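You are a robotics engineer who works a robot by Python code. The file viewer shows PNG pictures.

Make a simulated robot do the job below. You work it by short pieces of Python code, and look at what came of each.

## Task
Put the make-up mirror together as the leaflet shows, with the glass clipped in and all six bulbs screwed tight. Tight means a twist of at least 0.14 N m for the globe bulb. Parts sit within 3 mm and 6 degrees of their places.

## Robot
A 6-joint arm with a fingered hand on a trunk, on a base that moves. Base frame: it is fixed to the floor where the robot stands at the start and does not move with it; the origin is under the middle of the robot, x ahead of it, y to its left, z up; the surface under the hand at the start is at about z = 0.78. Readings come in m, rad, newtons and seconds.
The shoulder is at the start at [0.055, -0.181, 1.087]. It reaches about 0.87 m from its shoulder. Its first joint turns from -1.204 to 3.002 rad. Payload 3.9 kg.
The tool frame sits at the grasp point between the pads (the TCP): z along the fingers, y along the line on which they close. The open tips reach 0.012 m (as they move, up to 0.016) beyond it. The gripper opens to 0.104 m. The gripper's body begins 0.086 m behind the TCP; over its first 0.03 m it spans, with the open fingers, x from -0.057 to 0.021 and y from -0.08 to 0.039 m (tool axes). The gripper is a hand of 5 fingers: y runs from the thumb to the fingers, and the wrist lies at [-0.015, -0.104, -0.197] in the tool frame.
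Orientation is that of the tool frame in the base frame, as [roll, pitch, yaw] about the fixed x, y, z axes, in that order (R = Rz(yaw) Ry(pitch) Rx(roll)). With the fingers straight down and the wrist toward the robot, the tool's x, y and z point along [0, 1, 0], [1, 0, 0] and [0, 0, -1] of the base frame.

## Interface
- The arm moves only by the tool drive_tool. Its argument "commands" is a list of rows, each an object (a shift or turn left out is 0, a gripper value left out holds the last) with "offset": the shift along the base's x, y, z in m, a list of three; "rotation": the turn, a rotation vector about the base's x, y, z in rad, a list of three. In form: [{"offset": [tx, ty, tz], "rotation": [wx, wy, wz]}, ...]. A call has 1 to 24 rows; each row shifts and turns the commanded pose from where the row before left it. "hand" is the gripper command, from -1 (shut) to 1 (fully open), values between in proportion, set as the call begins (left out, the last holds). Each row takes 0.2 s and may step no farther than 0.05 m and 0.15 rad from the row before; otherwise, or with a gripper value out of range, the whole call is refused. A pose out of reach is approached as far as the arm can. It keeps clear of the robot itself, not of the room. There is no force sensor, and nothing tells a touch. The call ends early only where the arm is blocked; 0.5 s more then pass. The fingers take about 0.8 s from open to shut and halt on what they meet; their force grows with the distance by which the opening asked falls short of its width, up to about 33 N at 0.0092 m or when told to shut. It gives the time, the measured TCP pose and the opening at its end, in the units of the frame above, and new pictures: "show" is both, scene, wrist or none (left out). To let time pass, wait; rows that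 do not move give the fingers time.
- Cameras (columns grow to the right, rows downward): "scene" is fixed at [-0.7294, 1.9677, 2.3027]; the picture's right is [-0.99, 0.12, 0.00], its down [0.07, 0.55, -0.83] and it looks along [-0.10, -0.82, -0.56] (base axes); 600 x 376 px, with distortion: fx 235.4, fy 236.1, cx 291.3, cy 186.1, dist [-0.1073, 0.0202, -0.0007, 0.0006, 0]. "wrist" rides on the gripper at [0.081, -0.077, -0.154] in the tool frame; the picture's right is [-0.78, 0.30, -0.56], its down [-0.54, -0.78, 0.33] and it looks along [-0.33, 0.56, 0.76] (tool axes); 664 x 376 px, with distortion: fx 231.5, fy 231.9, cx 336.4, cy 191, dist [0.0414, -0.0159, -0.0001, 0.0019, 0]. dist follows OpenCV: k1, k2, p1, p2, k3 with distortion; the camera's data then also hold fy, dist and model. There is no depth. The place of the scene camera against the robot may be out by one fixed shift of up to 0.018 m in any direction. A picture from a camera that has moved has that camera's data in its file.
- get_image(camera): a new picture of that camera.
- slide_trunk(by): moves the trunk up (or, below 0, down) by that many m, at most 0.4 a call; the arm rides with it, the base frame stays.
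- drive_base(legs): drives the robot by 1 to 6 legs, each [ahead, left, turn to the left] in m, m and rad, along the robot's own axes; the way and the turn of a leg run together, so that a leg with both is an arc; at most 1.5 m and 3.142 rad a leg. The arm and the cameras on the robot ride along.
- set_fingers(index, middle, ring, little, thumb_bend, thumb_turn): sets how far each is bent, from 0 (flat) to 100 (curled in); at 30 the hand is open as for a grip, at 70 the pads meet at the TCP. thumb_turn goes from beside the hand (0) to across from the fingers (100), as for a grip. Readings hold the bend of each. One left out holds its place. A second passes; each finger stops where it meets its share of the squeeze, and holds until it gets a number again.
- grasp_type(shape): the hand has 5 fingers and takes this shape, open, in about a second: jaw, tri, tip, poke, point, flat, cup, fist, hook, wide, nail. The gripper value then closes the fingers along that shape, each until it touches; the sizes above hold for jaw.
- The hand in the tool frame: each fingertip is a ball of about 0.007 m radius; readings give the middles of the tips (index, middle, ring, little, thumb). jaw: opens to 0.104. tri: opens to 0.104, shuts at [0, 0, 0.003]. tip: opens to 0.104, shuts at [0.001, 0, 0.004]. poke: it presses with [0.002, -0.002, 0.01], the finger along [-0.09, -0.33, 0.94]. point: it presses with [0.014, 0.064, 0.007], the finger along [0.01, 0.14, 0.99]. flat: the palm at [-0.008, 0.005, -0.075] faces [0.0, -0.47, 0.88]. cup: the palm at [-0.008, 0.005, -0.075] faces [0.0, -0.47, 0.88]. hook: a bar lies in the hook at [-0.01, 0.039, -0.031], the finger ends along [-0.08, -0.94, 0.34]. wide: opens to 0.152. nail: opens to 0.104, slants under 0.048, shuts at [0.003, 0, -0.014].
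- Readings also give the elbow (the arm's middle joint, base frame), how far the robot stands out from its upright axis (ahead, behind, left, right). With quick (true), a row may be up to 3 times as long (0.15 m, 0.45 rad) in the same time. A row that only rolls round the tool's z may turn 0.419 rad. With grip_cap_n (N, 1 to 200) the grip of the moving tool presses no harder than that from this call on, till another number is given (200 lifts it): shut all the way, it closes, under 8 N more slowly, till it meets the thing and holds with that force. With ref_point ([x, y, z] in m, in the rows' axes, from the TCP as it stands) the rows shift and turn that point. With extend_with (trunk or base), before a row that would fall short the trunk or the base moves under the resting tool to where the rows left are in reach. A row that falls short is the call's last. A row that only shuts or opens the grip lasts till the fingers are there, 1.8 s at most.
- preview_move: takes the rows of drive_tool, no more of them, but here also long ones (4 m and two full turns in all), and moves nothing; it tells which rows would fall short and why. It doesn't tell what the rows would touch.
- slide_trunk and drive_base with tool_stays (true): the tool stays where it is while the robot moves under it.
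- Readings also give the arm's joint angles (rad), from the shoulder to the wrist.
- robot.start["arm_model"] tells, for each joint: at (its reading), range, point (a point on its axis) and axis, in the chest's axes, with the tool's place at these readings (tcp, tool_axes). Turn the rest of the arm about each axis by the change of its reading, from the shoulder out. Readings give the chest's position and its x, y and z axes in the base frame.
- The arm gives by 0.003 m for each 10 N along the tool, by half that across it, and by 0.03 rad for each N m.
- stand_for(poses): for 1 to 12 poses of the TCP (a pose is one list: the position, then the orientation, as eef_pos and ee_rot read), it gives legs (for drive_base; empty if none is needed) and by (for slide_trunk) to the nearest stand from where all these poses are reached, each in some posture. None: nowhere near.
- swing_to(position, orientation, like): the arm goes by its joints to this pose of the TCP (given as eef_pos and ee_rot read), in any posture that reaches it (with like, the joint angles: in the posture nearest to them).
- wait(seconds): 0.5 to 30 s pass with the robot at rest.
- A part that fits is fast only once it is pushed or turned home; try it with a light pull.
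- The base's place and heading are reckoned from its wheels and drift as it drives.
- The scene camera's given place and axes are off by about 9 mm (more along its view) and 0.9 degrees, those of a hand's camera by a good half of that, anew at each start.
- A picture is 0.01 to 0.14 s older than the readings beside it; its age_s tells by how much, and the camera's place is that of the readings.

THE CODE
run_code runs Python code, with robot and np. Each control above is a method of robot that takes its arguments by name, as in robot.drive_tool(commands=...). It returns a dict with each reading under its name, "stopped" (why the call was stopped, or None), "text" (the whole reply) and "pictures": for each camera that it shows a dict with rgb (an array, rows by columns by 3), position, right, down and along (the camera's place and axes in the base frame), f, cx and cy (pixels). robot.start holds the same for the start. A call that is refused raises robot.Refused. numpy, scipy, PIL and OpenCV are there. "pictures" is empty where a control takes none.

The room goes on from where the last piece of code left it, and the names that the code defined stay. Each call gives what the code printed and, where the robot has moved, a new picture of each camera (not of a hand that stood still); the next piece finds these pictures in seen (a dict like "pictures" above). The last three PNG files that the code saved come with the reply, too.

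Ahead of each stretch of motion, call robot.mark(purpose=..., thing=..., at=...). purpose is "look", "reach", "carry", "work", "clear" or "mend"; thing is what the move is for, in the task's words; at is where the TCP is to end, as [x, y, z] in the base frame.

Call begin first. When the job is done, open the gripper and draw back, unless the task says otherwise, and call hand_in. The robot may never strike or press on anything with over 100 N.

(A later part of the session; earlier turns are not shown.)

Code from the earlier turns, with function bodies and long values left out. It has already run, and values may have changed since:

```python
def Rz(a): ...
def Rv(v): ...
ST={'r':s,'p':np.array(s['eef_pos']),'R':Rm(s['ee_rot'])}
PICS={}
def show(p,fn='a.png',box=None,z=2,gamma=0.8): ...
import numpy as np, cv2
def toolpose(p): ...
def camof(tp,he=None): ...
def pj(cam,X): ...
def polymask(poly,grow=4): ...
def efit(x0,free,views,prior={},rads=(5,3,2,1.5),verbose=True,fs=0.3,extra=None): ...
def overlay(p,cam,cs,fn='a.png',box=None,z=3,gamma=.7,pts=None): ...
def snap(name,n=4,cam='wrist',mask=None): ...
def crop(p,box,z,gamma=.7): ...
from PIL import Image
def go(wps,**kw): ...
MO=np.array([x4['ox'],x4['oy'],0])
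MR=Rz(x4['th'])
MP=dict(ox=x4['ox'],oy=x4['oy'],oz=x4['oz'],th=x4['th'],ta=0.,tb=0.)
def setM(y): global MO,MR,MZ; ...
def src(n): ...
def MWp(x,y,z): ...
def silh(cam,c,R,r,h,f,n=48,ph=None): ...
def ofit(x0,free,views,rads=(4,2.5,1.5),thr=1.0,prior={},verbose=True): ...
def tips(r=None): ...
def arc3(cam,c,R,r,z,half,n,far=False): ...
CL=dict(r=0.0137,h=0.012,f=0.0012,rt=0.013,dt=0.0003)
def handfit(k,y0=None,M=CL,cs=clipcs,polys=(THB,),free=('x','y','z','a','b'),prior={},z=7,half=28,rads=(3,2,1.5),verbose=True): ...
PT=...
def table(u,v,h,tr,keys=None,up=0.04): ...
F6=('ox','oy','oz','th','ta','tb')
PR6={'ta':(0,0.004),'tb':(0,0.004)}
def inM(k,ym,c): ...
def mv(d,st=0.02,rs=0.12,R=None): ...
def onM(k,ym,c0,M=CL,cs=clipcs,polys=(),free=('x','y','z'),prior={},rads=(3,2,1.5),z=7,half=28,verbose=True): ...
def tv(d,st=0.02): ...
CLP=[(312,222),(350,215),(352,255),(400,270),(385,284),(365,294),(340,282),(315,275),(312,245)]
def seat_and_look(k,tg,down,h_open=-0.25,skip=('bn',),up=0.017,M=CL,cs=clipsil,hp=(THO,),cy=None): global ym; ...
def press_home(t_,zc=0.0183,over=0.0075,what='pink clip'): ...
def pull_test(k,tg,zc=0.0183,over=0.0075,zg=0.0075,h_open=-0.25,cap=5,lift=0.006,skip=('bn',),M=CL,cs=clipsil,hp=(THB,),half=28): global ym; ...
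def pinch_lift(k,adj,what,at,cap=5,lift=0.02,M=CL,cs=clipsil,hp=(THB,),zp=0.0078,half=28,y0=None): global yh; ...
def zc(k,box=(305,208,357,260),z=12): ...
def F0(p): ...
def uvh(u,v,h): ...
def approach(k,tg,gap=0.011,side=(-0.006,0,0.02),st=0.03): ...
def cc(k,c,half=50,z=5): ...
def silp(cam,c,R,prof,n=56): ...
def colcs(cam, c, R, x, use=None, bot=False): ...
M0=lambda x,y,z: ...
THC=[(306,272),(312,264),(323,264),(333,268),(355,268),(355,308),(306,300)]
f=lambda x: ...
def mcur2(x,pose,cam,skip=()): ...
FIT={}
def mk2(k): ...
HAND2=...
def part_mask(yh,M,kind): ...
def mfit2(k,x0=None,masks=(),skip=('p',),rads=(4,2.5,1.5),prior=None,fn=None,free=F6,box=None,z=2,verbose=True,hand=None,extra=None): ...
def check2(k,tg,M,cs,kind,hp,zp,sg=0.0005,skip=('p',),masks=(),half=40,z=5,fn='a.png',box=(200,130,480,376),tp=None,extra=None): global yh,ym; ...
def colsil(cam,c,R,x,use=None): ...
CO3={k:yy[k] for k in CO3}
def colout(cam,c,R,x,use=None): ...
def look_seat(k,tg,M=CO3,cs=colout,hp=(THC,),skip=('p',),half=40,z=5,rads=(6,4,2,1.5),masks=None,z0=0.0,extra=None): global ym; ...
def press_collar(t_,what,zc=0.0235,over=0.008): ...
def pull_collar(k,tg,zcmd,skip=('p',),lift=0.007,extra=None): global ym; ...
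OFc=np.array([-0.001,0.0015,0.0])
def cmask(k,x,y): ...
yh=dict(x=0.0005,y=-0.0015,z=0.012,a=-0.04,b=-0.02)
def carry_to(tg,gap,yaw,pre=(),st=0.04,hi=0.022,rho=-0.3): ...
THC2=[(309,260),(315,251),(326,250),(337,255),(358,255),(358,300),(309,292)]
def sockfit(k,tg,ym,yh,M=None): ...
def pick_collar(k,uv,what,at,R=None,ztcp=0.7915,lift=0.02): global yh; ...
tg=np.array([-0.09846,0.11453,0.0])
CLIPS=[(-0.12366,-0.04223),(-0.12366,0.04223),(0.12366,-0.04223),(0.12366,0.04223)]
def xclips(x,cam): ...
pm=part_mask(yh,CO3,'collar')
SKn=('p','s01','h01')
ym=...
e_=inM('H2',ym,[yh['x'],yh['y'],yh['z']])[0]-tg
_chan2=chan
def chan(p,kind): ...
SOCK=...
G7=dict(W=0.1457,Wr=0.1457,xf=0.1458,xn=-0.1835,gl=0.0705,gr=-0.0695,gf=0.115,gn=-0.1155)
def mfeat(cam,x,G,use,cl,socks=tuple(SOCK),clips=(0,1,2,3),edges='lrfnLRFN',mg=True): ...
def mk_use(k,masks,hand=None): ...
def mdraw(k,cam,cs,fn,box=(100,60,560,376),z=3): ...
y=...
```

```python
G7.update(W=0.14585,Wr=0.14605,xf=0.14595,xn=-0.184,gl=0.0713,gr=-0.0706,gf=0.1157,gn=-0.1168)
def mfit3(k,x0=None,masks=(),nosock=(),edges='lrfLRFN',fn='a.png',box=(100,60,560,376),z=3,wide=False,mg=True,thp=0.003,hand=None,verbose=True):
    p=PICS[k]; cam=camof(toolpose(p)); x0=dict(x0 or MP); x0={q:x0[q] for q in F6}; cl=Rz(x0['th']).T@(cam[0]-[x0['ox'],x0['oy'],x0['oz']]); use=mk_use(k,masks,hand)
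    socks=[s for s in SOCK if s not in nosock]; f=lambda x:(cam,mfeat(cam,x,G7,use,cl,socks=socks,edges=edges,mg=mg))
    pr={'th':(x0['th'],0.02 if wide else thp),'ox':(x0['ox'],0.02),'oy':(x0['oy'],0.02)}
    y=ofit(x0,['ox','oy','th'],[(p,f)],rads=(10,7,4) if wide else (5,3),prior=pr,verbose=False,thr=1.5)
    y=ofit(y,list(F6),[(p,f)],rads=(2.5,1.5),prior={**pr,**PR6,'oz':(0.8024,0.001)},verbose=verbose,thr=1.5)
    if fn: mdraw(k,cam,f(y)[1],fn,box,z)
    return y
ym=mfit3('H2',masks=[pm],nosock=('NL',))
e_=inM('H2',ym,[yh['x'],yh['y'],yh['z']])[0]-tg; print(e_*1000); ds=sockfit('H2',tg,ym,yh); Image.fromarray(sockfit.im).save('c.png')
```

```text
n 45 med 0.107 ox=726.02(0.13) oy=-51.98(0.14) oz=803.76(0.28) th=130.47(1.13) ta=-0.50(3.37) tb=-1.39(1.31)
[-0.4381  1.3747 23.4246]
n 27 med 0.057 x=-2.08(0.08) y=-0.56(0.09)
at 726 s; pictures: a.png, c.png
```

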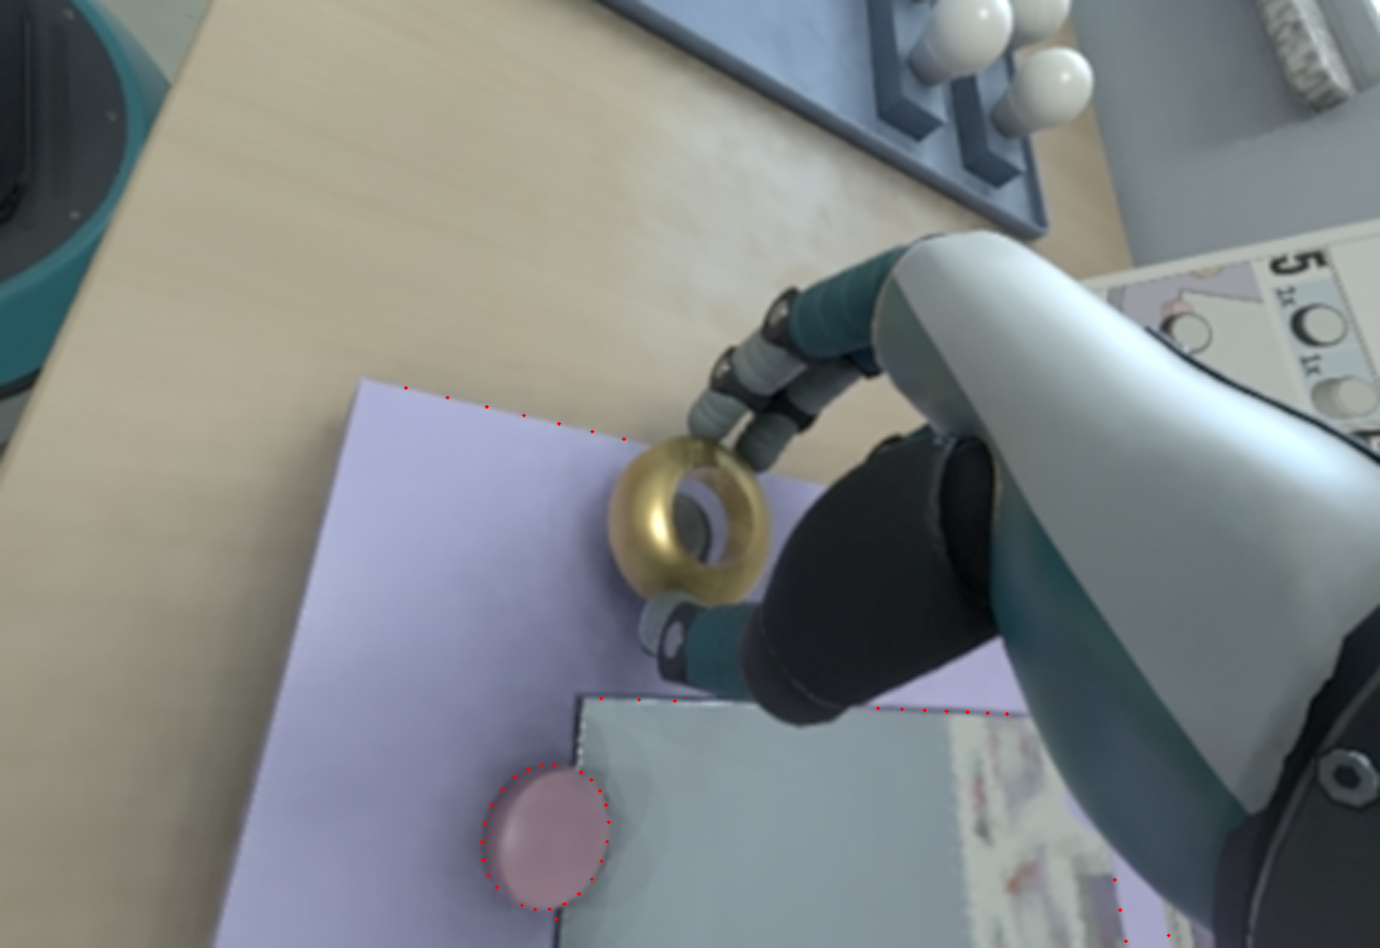

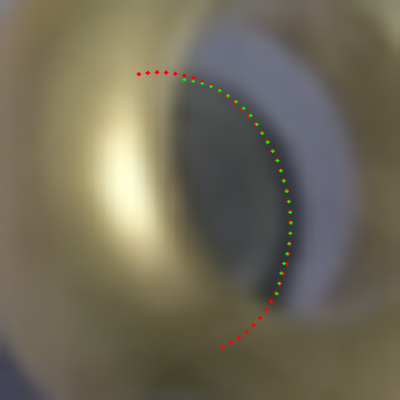

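```python
r=go([mv([0.0002,-0.0013,-0.003],0.004),mv([0.0002,-0.0013,-e_[2]+0.006],0.003)]); tips()
p=snap('H3',4); Image.fromarray(np.hstack([crop(PICS[k],(280,175,385,300),6,.55) for k in('H2','H3')])).save('a.png')
```

```text
t 727.4 pos [0.6175, 0.0519, 0.82] rot [-3.137, 0.0, 2.932] gap 0.0407 q [0.01, 1.127, 0.0, 1.365, 1.745, -1.21, -1.257] stopped None
  err mm [ 0.8  0.1 -0.8] rad [ 0.001 -0.    -0.   ]
tips [[8.3, 26.8, 3.8], [-9.2, 25.3, 3.9], [-1.4, -28.0, 2.0]] z [0.8161 0.816  0.8181]
H3 5 tcp [0.614  0.0516 0.8197] err mm [-2.7116 -0.1895 -1.1713] rot err [-0.0014  0.0024 -0.0013]
at 727 s; pictures: scene, wrist, a.png
```

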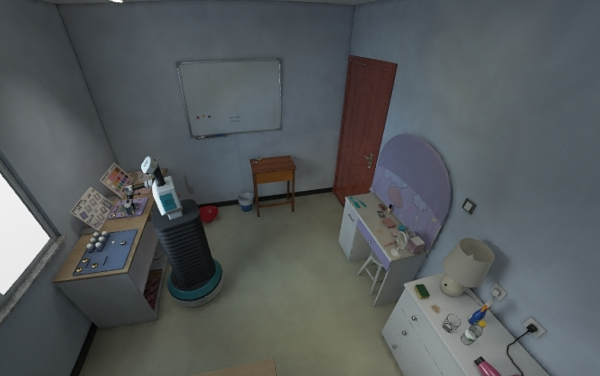

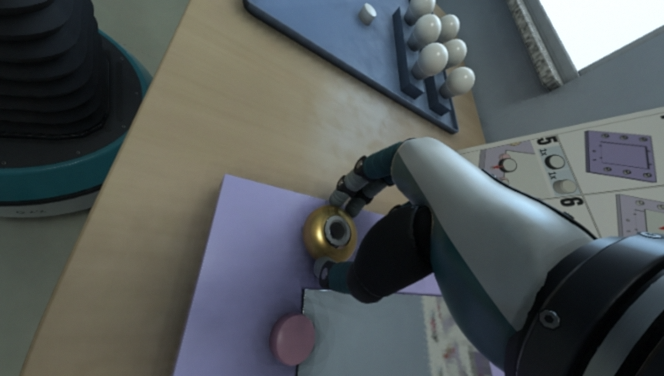

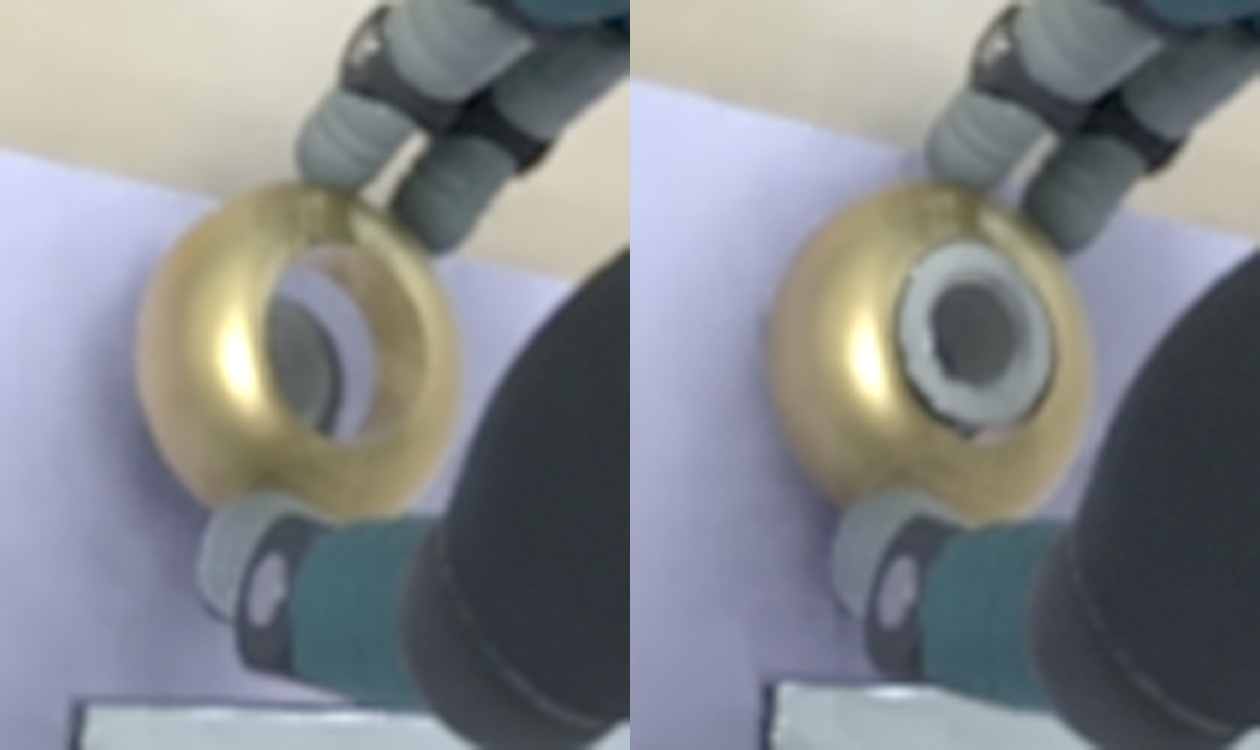

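```python
r=go([mv([0,0,-0.0025],0.003)],quiet=True)
robot.mark(purpose='reach',thing='gold collar 4',at=[0.668,0.688,0.796])
r=go([mv([0,0,0]),mv([0,0,0.002]),mv([0,0,0.022],0.012)],hand=0.154,grip_cap_n=30,quiet=True)
def look_seat(k,tg,nm,M=CO3,cs=colout,hp=(THC,),half=40,z=5,rads=(6,4,2,1.5),z0=0.0,ns=()):
    global ym
    p=snap(k,8); cam=camof(toolpose(p)); pm=polymask(cv2.convexHull(pj(cam,cs(cam,MWp(*tg),MR,M)[0][0]).astype(np.float32))[:,0],3)
    ym=mfit3(k,masks=[pm] if not nm else [],fn=None,nosock=ns)
    y=onM(k,ym,tg+[0,0,z0],M,cs,hp,free=('x','y','z','a','b'),rads=rads,half=half,z=z,prior={'x':(0,0.001),'y':(0,0.001)}); t=inM(k,ym,[0,0,0])[0]-tg; print('tcp - target',(t*1000).round(1))
    Image.fromarray(np.hstack([cv2.resize(onM.im,(420,420)),cv2.resize(crop(p,(265,170,395,300),4,.6),(420,420))])).save('b.png'); return t
t_=look_seat('H4',tg,'NL')
PT.update(r5=(0.676,0.668,0.797),r4=(0.79,0.61,0.797),r6=(0.787,0.703,0.797))
for s in [(0.10,0.52,0.69,0.15),(0.13,0.50,0.8,0.15),(0.14,0.55,0.7,0.15),(0.14,0.5,0.9,0.15),(0.14,0.6,0.7,0.15),(0.14,0.6,0.85,0.15)]: table(*s,keys=['r5','r4','r6'],up=0.05)
```

```text
H4 9 tcp [0.6144 0.0504 0.839 ] err mm [-2.2786 -1.3533 -1.3435] rot err [-0.0042  0.0036 -0.0015]
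n 67 med 0.123 ox=727.13(0.11) oy=-51.56(0.12) oz=803.02(0.24) th=130.18(0.92) ta=-3.43(2.63) tb=0.11(1.13)
n 62 med 0.062 x=0.61(0.20) y=-0.38(0.12) z=-0.45(0.36) a=16.80(10.04) b=-44.51(7.05)
tcp - target [-0.1  1.1 36.3]
(0.1, 0.52, 0.69, 0.15) r5[-30..120] r4[-30..60] r6[0..50]
(0.13, 0.5, 0.8, 0.15) r5[-70..120] r4[-50..90] r6[-20..80]
(0.14, 0.55, 0.7, 0.15) r5[-70..-70,-30..120] r4[-60..90] r6[-30..80]
(0.14, 0.5, 0.9, 0.15) r5[-50..120] r4[-70..100] r6[-40..90]
(0.14, 0.6, 0.7, 0.15) r5[-70..120] r4[-70..90] r6[-40..80]
(0.14, 0.6, 0.85, 0.15) r5[-50..120] r4[-80..100] r6[-60..90]
at 730 s; pictures: scene, wrist, b.png
```

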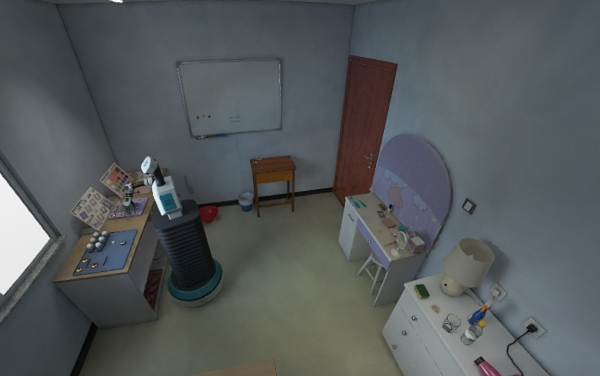

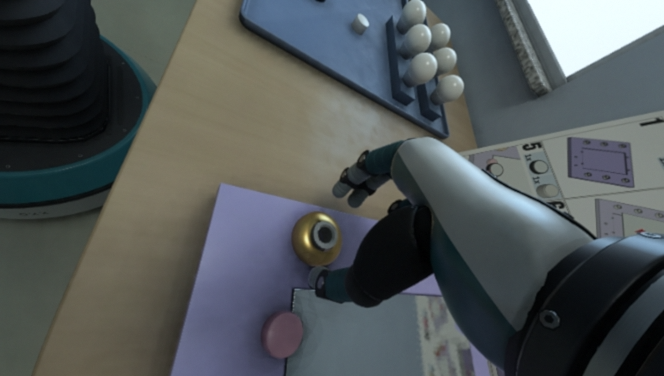

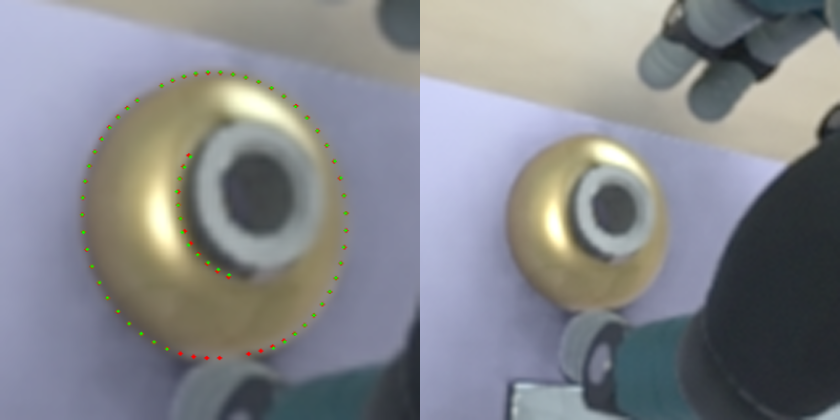

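```python
for n in ['go','prev','sync','brief','hold','tips','snap','show','crop','topview','grid','tp_','MWp','mv','tv','travel','grasp_down','pinch_lift','pick_collar','carry_to','approach']:
    try:
        print('#####',n); r=src(n)
        if r: print(r)
    except Exception as e: print(n,'ERR',e)
```

```text
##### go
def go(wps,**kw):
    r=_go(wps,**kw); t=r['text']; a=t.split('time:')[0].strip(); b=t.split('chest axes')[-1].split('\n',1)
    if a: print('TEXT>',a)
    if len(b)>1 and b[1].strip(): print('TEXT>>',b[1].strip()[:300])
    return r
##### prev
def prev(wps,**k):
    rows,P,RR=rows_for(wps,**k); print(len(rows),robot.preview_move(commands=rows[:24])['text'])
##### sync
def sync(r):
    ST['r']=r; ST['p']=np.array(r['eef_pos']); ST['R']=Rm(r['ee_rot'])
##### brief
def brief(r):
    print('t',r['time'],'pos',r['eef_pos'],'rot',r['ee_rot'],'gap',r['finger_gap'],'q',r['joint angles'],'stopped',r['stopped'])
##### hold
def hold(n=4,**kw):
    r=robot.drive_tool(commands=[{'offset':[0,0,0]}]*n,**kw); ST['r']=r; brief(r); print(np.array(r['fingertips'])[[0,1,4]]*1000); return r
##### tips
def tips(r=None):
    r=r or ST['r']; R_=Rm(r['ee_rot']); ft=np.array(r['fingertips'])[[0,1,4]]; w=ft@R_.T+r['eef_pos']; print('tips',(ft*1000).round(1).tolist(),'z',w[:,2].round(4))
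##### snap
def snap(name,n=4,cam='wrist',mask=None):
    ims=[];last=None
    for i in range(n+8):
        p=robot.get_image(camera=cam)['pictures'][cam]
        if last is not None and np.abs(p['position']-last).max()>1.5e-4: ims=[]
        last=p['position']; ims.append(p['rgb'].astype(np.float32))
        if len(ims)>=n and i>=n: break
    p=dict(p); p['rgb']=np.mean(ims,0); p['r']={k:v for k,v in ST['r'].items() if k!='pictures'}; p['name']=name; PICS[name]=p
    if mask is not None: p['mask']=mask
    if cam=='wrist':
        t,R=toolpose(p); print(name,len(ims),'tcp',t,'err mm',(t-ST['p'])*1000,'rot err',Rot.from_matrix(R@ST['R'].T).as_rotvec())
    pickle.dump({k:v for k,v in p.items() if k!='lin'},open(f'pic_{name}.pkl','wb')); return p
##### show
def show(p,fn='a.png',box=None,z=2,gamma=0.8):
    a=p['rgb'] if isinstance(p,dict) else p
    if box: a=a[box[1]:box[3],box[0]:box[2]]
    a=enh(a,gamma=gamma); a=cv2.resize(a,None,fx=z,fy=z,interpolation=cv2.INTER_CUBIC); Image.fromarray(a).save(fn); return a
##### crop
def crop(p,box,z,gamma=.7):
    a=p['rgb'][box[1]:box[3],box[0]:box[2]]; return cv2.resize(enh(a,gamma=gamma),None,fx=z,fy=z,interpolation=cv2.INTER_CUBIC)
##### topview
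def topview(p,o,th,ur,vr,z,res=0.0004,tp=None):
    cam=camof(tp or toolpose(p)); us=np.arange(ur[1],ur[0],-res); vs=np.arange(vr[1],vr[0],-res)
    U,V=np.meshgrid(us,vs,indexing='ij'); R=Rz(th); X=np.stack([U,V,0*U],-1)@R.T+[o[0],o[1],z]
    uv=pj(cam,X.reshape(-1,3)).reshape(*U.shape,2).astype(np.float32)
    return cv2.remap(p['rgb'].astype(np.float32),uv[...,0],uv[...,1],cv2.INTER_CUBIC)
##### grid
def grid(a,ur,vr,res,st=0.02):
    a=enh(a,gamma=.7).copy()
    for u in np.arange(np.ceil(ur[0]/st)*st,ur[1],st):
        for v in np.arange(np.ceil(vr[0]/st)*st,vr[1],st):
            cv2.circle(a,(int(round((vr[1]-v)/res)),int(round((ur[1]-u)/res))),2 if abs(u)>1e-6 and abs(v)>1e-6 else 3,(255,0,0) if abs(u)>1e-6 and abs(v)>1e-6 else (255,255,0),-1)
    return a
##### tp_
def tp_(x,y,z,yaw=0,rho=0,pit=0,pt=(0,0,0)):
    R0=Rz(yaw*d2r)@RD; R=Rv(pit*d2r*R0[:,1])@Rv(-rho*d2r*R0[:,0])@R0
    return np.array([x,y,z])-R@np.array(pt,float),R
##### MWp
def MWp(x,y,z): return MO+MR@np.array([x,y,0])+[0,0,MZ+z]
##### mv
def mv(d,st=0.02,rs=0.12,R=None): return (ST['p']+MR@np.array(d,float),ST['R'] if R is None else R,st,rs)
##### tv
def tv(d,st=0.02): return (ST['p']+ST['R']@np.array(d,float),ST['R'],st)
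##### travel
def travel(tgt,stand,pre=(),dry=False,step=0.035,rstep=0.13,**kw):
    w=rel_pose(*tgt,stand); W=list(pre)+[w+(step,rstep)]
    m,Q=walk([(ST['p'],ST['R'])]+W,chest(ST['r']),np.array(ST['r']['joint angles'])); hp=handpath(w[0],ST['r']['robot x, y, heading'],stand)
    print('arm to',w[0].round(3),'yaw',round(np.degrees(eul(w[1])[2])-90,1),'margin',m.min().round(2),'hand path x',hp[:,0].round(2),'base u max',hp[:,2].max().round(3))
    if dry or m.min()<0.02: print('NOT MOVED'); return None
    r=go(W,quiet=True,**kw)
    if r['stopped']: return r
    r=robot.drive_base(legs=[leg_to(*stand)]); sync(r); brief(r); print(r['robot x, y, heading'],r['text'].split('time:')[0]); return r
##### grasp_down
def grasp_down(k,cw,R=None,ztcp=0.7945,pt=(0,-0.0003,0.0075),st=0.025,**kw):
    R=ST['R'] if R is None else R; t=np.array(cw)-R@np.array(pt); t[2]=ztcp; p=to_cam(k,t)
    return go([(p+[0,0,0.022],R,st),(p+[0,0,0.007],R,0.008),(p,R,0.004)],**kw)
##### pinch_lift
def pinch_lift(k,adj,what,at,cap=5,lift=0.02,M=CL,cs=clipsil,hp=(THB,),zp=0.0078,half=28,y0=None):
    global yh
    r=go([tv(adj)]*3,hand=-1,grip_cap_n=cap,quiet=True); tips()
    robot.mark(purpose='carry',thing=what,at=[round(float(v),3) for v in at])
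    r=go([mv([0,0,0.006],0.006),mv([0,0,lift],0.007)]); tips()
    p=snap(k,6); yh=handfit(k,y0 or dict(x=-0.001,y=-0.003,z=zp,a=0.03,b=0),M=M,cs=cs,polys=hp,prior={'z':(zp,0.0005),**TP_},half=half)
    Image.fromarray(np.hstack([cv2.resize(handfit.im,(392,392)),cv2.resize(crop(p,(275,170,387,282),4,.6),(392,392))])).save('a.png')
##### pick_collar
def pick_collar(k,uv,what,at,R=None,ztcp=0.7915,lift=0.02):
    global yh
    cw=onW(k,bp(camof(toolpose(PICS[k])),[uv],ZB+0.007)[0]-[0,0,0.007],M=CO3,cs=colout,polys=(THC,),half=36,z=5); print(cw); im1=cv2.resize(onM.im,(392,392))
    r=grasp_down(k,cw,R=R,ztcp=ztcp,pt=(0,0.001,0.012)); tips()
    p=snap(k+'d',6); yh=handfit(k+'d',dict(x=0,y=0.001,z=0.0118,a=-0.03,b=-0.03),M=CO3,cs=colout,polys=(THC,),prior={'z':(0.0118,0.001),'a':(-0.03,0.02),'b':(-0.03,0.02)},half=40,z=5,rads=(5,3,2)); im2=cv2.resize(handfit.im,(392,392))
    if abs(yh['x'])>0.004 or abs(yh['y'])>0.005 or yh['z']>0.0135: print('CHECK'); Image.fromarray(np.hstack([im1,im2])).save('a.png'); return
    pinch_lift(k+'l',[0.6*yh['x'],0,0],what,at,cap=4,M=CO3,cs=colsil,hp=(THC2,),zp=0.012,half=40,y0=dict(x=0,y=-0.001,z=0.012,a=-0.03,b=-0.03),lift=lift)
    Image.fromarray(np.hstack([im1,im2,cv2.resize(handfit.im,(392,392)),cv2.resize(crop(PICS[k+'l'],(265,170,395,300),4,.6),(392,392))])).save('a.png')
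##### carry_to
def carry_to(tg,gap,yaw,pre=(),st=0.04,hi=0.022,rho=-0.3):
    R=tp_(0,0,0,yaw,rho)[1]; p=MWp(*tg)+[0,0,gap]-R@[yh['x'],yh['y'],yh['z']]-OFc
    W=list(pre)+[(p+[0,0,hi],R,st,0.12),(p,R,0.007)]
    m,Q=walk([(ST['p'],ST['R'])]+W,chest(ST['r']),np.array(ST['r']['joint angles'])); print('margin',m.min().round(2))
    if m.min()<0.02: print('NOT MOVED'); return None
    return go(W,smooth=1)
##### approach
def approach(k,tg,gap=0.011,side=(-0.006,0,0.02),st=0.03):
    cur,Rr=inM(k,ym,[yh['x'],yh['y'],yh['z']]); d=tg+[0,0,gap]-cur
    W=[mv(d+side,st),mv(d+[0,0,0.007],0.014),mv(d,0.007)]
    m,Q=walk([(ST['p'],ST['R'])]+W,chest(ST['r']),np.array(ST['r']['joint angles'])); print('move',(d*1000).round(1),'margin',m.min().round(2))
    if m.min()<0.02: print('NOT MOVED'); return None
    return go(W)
at 730 s; pictures: none, as the robot has not moved
```

```python
for n in ['_go','rows_for','mfit3','minit','setM','inM','check2','look_seat','handfit','onM','onW','part_mask','ofit','silh','outline','silp','colsil','colout','to_cam','table','stt','uvh','F0','leg_to','rel_pose','handpath','walk','chest','iks','press_home','pull_test','seat_and_look']:
    try:
        print('#####',n); r=src(n)
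        if r: print(r)
    except Exception as e: print(n,'ERR',e)
```

```text
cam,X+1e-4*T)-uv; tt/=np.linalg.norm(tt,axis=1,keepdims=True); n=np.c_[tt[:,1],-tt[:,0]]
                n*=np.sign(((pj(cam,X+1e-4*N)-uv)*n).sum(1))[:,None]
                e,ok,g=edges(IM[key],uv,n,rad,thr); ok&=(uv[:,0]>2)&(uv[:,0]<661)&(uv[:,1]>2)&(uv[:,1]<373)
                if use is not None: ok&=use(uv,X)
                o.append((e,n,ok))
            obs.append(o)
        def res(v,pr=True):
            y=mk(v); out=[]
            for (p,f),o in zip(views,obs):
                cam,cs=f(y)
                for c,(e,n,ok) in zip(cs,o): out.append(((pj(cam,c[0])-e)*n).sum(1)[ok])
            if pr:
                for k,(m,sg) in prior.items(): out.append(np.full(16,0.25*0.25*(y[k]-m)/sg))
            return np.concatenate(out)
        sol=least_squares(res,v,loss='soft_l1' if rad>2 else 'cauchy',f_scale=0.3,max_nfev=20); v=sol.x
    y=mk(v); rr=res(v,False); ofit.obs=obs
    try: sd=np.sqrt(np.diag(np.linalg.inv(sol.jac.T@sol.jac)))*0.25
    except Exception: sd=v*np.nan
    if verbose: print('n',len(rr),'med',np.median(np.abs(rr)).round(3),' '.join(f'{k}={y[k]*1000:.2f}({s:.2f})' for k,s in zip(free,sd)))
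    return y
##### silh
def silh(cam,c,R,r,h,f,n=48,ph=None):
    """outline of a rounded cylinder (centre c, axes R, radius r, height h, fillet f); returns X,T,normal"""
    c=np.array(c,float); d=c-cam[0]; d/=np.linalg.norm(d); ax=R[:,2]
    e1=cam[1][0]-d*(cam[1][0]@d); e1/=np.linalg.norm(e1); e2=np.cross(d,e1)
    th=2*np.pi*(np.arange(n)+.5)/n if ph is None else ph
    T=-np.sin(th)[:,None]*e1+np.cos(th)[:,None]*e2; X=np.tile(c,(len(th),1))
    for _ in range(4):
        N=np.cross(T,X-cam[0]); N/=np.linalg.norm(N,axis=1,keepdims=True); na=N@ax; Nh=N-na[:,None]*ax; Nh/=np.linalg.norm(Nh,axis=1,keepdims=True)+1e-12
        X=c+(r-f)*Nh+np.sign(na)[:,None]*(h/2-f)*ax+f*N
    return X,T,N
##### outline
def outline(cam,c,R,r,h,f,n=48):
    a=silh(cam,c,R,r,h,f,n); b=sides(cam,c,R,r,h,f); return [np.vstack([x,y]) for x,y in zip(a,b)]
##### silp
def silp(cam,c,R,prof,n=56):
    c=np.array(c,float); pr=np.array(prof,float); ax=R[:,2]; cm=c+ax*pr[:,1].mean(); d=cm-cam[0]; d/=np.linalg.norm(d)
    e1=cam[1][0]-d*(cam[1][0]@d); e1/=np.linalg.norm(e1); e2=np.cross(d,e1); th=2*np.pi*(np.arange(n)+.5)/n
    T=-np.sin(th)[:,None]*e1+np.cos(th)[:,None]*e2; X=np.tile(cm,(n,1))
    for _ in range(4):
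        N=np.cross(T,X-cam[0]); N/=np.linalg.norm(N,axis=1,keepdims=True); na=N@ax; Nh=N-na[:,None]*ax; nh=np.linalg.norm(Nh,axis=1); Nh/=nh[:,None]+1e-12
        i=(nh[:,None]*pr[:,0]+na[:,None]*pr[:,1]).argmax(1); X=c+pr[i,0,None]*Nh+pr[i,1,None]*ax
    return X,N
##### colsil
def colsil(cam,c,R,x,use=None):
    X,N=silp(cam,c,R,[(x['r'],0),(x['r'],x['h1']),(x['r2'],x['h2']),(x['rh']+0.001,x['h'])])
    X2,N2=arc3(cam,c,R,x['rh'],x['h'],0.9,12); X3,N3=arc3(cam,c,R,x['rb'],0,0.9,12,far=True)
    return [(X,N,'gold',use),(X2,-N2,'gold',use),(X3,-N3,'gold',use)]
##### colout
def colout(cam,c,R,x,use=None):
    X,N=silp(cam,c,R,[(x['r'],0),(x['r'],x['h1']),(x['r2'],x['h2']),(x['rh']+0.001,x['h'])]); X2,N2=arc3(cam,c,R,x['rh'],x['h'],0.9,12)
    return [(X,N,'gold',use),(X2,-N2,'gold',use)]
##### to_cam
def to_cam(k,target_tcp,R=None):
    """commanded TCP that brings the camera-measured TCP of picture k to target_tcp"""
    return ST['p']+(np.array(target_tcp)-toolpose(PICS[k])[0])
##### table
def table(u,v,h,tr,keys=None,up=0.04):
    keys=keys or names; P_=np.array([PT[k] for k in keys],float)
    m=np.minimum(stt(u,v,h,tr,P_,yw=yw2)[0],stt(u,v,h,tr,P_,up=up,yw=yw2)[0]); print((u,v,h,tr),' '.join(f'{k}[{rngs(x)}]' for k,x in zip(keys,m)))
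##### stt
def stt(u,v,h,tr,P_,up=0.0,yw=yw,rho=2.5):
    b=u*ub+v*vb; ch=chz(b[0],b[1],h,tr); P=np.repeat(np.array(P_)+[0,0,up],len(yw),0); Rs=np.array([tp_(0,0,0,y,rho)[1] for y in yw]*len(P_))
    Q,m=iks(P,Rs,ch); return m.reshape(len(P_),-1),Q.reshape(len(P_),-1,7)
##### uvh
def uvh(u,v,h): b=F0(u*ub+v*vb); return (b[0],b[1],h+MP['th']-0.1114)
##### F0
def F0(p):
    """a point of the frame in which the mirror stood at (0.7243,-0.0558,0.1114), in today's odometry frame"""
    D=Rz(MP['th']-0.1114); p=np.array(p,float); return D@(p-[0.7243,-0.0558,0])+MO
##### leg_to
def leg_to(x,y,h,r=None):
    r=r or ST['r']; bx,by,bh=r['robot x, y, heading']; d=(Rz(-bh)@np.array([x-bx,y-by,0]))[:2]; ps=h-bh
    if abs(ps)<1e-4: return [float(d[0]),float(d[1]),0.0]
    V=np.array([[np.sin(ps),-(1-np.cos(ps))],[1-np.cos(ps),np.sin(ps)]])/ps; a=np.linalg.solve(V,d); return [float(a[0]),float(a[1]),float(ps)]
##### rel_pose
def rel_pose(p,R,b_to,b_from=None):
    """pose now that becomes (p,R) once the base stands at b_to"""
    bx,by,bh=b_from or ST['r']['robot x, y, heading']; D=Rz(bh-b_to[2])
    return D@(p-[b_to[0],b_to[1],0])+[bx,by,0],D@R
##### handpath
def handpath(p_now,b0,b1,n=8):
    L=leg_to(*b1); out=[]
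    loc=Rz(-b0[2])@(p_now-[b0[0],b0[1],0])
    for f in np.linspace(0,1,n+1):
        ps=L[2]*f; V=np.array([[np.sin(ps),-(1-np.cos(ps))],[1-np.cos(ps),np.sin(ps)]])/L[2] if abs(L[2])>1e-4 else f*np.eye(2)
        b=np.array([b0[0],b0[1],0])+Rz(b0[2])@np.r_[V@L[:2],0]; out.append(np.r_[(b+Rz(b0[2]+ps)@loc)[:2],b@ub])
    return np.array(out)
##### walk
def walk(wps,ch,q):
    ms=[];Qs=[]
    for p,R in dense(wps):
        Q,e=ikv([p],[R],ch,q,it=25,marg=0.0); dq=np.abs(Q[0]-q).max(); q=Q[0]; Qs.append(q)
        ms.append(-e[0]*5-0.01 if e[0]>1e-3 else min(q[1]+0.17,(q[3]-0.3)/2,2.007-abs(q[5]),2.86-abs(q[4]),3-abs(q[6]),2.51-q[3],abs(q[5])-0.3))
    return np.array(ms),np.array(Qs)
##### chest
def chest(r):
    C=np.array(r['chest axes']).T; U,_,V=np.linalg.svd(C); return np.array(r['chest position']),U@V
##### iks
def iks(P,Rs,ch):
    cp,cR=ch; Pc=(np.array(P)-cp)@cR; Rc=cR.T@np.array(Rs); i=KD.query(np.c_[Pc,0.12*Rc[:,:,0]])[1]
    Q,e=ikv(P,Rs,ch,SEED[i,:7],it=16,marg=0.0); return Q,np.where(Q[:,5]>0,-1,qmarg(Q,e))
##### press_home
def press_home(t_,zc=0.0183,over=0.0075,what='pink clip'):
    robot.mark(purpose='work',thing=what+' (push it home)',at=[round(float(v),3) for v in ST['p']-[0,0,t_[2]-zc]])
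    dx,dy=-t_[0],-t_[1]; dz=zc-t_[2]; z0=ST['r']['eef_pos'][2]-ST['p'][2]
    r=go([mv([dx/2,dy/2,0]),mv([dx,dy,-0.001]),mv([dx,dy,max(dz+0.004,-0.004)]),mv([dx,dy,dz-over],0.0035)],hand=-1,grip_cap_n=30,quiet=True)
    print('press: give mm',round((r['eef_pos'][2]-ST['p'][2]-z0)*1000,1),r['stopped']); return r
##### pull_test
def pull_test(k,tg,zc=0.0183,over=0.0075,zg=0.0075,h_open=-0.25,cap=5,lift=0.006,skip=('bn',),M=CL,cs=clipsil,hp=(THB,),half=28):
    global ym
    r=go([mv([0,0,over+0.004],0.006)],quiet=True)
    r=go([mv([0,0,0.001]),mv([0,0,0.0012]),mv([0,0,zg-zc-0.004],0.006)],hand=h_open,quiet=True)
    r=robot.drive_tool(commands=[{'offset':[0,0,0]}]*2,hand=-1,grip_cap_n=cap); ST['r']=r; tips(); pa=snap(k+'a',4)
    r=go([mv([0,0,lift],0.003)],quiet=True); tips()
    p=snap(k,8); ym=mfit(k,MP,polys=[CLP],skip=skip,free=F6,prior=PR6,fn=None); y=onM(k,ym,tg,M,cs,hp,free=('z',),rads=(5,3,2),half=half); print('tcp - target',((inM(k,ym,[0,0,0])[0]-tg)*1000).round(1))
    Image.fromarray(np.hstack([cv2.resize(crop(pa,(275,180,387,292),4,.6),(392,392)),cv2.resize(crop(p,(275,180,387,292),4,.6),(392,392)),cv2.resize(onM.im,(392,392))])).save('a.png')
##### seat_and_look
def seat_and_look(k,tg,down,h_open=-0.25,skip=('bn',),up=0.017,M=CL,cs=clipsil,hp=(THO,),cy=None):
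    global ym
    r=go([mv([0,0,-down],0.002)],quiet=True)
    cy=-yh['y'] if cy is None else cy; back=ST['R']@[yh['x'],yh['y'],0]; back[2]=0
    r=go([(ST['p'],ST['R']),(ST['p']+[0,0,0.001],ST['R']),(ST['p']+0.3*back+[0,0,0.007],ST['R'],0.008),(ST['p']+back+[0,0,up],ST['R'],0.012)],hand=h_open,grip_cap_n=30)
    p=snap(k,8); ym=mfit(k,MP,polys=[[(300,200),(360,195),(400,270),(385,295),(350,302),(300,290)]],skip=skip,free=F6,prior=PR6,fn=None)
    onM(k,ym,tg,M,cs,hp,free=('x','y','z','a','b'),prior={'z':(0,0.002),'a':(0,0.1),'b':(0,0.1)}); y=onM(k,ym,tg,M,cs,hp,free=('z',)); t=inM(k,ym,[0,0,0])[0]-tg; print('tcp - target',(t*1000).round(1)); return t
at 730 s; pictures: none, as the robot has not moved
```

```python
for n in ['_go','rows_for','mfit3','minit','setM','inM','check2','look_seat','handfit','onM','onW','part_mask']:
    try:
        print('#####',n); r=src(n)
        if r: print(r)
    except Exception as e: print(n,'ERR',e)
```

```text
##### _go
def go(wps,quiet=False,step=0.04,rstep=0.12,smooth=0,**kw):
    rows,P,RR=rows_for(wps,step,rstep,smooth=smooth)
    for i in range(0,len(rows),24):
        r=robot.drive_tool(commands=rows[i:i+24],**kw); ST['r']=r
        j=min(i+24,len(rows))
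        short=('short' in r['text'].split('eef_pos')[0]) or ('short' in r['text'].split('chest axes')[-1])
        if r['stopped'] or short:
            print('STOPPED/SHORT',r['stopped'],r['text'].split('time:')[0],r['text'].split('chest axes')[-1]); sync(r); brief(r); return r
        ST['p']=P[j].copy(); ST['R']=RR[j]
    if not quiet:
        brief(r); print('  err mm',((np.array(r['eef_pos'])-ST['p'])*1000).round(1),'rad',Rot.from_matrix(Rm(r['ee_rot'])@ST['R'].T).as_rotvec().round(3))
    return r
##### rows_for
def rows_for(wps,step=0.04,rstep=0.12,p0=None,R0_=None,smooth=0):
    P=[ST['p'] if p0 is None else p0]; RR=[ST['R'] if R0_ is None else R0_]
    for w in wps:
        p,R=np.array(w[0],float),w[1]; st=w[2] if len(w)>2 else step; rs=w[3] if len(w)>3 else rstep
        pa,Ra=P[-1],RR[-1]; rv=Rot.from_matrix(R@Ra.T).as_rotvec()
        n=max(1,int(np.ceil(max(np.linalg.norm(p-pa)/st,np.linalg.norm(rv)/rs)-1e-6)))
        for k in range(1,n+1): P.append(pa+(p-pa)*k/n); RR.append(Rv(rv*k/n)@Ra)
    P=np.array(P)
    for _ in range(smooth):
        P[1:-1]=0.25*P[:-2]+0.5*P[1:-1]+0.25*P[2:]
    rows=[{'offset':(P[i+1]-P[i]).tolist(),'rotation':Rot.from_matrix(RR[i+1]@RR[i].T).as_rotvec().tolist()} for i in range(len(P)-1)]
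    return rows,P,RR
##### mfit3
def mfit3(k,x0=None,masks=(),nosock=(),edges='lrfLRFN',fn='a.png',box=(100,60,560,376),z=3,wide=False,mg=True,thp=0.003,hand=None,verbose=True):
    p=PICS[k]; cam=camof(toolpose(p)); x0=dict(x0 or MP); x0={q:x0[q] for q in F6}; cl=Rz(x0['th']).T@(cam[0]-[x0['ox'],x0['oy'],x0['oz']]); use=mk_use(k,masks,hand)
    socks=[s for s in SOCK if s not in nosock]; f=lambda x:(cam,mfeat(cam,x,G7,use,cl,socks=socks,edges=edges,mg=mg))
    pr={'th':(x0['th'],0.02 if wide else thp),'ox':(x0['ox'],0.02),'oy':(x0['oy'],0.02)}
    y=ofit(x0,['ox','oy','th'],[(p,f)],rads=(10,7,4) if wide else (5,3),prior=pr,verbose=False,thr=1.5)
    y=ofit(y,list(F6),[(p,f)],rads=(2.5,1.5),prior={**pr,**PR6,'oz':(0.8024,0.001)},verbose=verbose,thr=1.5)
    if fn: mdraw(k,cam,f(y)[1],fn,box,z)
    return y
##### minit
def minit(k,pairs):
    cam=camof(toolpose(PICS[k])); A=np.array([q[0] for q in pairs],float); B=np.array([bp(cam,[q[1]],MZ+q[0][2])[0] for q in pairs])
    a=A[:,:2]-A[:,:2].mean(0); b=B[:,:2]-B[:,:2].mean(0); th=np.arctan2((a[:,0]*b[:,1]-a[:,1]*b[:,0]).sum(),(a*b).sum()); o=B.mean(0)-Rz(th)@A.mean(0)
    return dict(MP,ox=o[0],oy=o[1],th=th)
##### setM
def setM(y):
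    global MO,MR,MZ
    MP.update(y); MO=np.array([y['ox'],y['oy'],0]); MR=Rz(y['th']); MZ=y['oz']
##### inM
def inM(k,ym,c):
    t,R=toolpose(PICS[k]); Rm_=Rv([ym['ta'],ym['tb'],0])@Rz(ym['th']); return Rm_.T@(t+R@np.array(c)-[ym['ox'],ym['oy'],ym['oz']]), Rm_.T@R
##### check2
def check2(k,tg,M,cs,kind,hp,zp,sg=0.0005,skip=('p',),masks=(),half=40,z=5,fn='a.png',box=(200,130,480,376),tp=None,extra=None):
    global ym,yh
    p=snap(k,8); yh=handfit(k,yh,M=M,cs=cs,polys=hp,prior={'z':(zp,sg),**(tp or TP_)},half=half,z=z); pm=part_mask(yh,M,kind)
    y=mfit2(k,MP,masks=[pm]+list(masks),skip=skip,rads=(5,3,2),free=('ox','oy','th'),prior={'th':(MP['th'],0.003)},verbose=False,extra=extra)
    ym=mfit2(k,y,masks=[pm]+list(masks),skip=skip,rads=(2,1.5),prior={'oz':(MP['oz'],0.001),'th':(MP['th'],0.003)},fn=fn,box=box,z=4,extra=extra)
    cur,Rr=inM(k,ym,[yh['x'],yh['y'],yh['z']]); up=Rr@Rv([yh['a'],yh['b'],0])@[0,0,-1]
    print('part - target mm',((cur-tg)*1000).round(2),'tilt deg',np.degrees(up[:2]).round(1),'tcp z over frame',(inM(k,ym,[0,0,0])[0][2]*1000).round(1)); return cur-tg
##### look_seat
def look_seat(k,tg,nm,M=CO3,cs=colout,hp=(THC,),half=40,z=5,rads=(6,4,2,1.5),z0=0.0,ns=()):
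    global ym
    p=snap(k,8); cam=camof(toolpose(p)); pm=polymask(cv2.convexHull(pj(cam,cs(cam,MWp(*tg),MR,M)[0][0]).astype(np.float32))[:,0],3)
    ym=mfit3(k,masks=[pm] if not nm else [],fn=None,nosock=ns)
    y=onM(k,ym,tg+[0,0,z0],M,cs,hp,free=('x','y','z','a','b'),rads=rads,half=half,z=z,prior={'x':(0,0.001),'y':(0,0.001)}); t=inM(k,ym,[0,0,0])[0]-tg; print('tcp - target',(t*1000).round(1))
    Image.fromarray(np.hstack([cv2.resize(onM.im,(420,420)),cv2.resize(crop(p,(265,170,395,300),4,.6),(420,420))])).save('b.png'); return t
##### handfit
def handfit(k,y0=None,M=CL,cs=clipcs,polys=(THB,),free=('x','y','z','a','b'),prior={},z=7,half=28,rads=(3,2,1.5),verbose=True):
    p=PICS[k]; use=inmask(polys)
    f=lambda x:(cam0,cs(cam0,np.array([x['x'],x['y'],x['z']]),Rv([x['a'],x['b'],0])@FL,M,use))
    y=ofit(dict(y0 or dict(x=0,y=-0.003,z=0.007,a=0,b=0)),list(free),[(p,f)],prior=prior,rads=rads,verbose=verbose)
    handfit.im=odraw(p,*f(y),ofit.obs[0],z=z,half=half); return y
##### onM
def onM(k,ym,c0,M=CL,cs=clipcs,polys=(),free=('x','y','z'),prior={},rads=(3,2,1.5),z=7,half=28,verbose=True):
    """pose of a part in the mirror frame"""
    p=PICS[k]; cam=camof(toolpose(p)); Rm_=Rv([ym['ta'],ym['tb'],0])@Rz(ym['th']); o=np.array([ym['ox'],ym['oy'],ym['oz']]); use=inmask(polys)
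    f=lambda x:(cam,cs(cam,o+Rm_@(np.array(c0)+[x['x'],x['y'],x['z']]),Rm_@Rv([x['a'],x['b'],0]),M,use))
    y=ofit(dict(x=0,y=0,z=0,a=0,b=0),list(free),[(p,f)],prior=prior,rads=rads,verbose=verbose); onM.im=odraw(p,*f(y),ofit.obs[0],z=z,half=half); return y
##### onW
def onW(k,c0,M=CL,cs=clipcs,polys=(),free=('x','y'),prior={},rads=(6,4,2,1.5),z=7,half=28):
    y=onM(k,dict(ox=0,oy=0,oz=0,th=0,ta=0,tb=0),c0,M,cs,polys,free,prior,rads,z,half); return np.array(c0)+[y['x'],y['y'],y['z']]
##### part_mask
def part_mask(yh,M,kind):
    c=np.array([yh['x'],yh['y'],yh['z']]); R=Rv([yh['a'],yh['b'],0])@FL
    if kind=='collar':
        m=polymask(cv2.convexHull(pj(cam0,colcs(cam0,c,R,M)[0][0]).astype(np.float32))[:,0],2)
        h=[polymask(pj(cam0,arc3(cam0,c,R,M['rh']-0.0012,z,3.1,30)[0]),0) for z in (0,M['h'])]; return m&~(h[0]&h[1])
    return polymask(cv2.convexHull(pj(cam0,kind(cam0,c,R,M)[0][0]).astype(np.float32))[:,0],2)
at 730 s; pictures: none, as the robot has not moved
```

```python
setM(dict(ym,ta=0,tb=0)); print(MO,MP,OFc,ST['p'],ST['r']['robot x, y, heading'])
print(PT); print(CO3); print(list(PICS.keys())[-30:])
show(PICS['H1'],'a.png'); show(PICS['H4'],'b.png')
p=robot.get_image(camera='scene')['pictures']['scene']; show(p,'c.png',box=(120,60,360,260),z=5)
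```

```text
[ 0.7271 -0.0516  0.    ] {'ox': np.float64(0.7271319378358828), 'oy': np.float64(-0.051556549274491825), 'oz': np.float64(0.8030242885575939), 'th': np.float64(0.1301843616753347), 'ta': 0, 'tb': 0} [-0.001   0.0015  0.    ] [0.6167 0.0518 0.8403] [0.0577, 0.3665, 0.44]
{'c3': (0.5055, 0.57, 0.797), 'c2': (0.64, 0.6, 0.797), 'c1': (0.722, 0.607, 0.797), 'r6': (0.787, 0.703, 0.797), 'r5': (0.676, 0.668, 0.797), 'r4': (0.79, 0.61, 0.797), 'r2': (0.548, 0.352, 0.797), 'pNR': array([ 0.606 , -0.1115,  0.8144]), 'pFR': array([ 0.8519, -0.0839,  0.8144]), 'pFL': array([ 0.8425, -0.0001,  0.8144]), 'pNL': array([ 0.5966, -0.0276,  0.8144]), 'sFR': array([ 0.8349, -0.1586,  0.8153]), 'sNR': array([ 0.6391, -0.1805,  0.8153]), 'sFL': array([0.8095, 0.0689, 0.8153]), 'sNL': array([0.6137, 0.047 , 0.8153]), 'r1': (0.636, 0.318, 0.797), 'r3': (0.667, 0.5, 0.797), 'mag': (0.545, 0.415, 0.797), 'knob': (0.64, 0.41, 0.8), 'b1': (0.745, 0.365, 0.845), 'b2': (0.735, 0.485, 0.845), 'b3': (0.815, 0.375, 0.845), 'b4': (0.805, 0.495, 0.845), 'sML': array([0.7116, 0.058 , 0.8153]), 'sMR': array([ 0.737 , -0.1696,  0.8153]), 'pM': array([ 0.5667, -0.0734,  0.8153]), 'pK': array([ 0.5705, -0.135 ,  0.8153])}
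{'r': np.float64(0.023969065369254295), 'h1': np.float64(0.006041121364147275), 'r2': 0.0196, 'h2': 0.012, 'h': np.float64(0.014083721415996857), 'rh': np.float64(0.013056163297964175), 'rb': np.float64(0.013027834446535618)}
['F3', 'F4', 'F5', 'F6', 'F7', 'F8', 'F9', 'F10a', 'F10', 'F11', 'F12', 'F13a', 'F13', 'F14', 'G1', 'G1d', 'G1l', 'G2', 'G3', 'G4', 'G5', 'G6', 'G7', 'G8', 'H1', 'H1d', 'H1l', 'H2', 'H3', 'H4']
at 730 s; pictures: a.png, b.png, c.png
```

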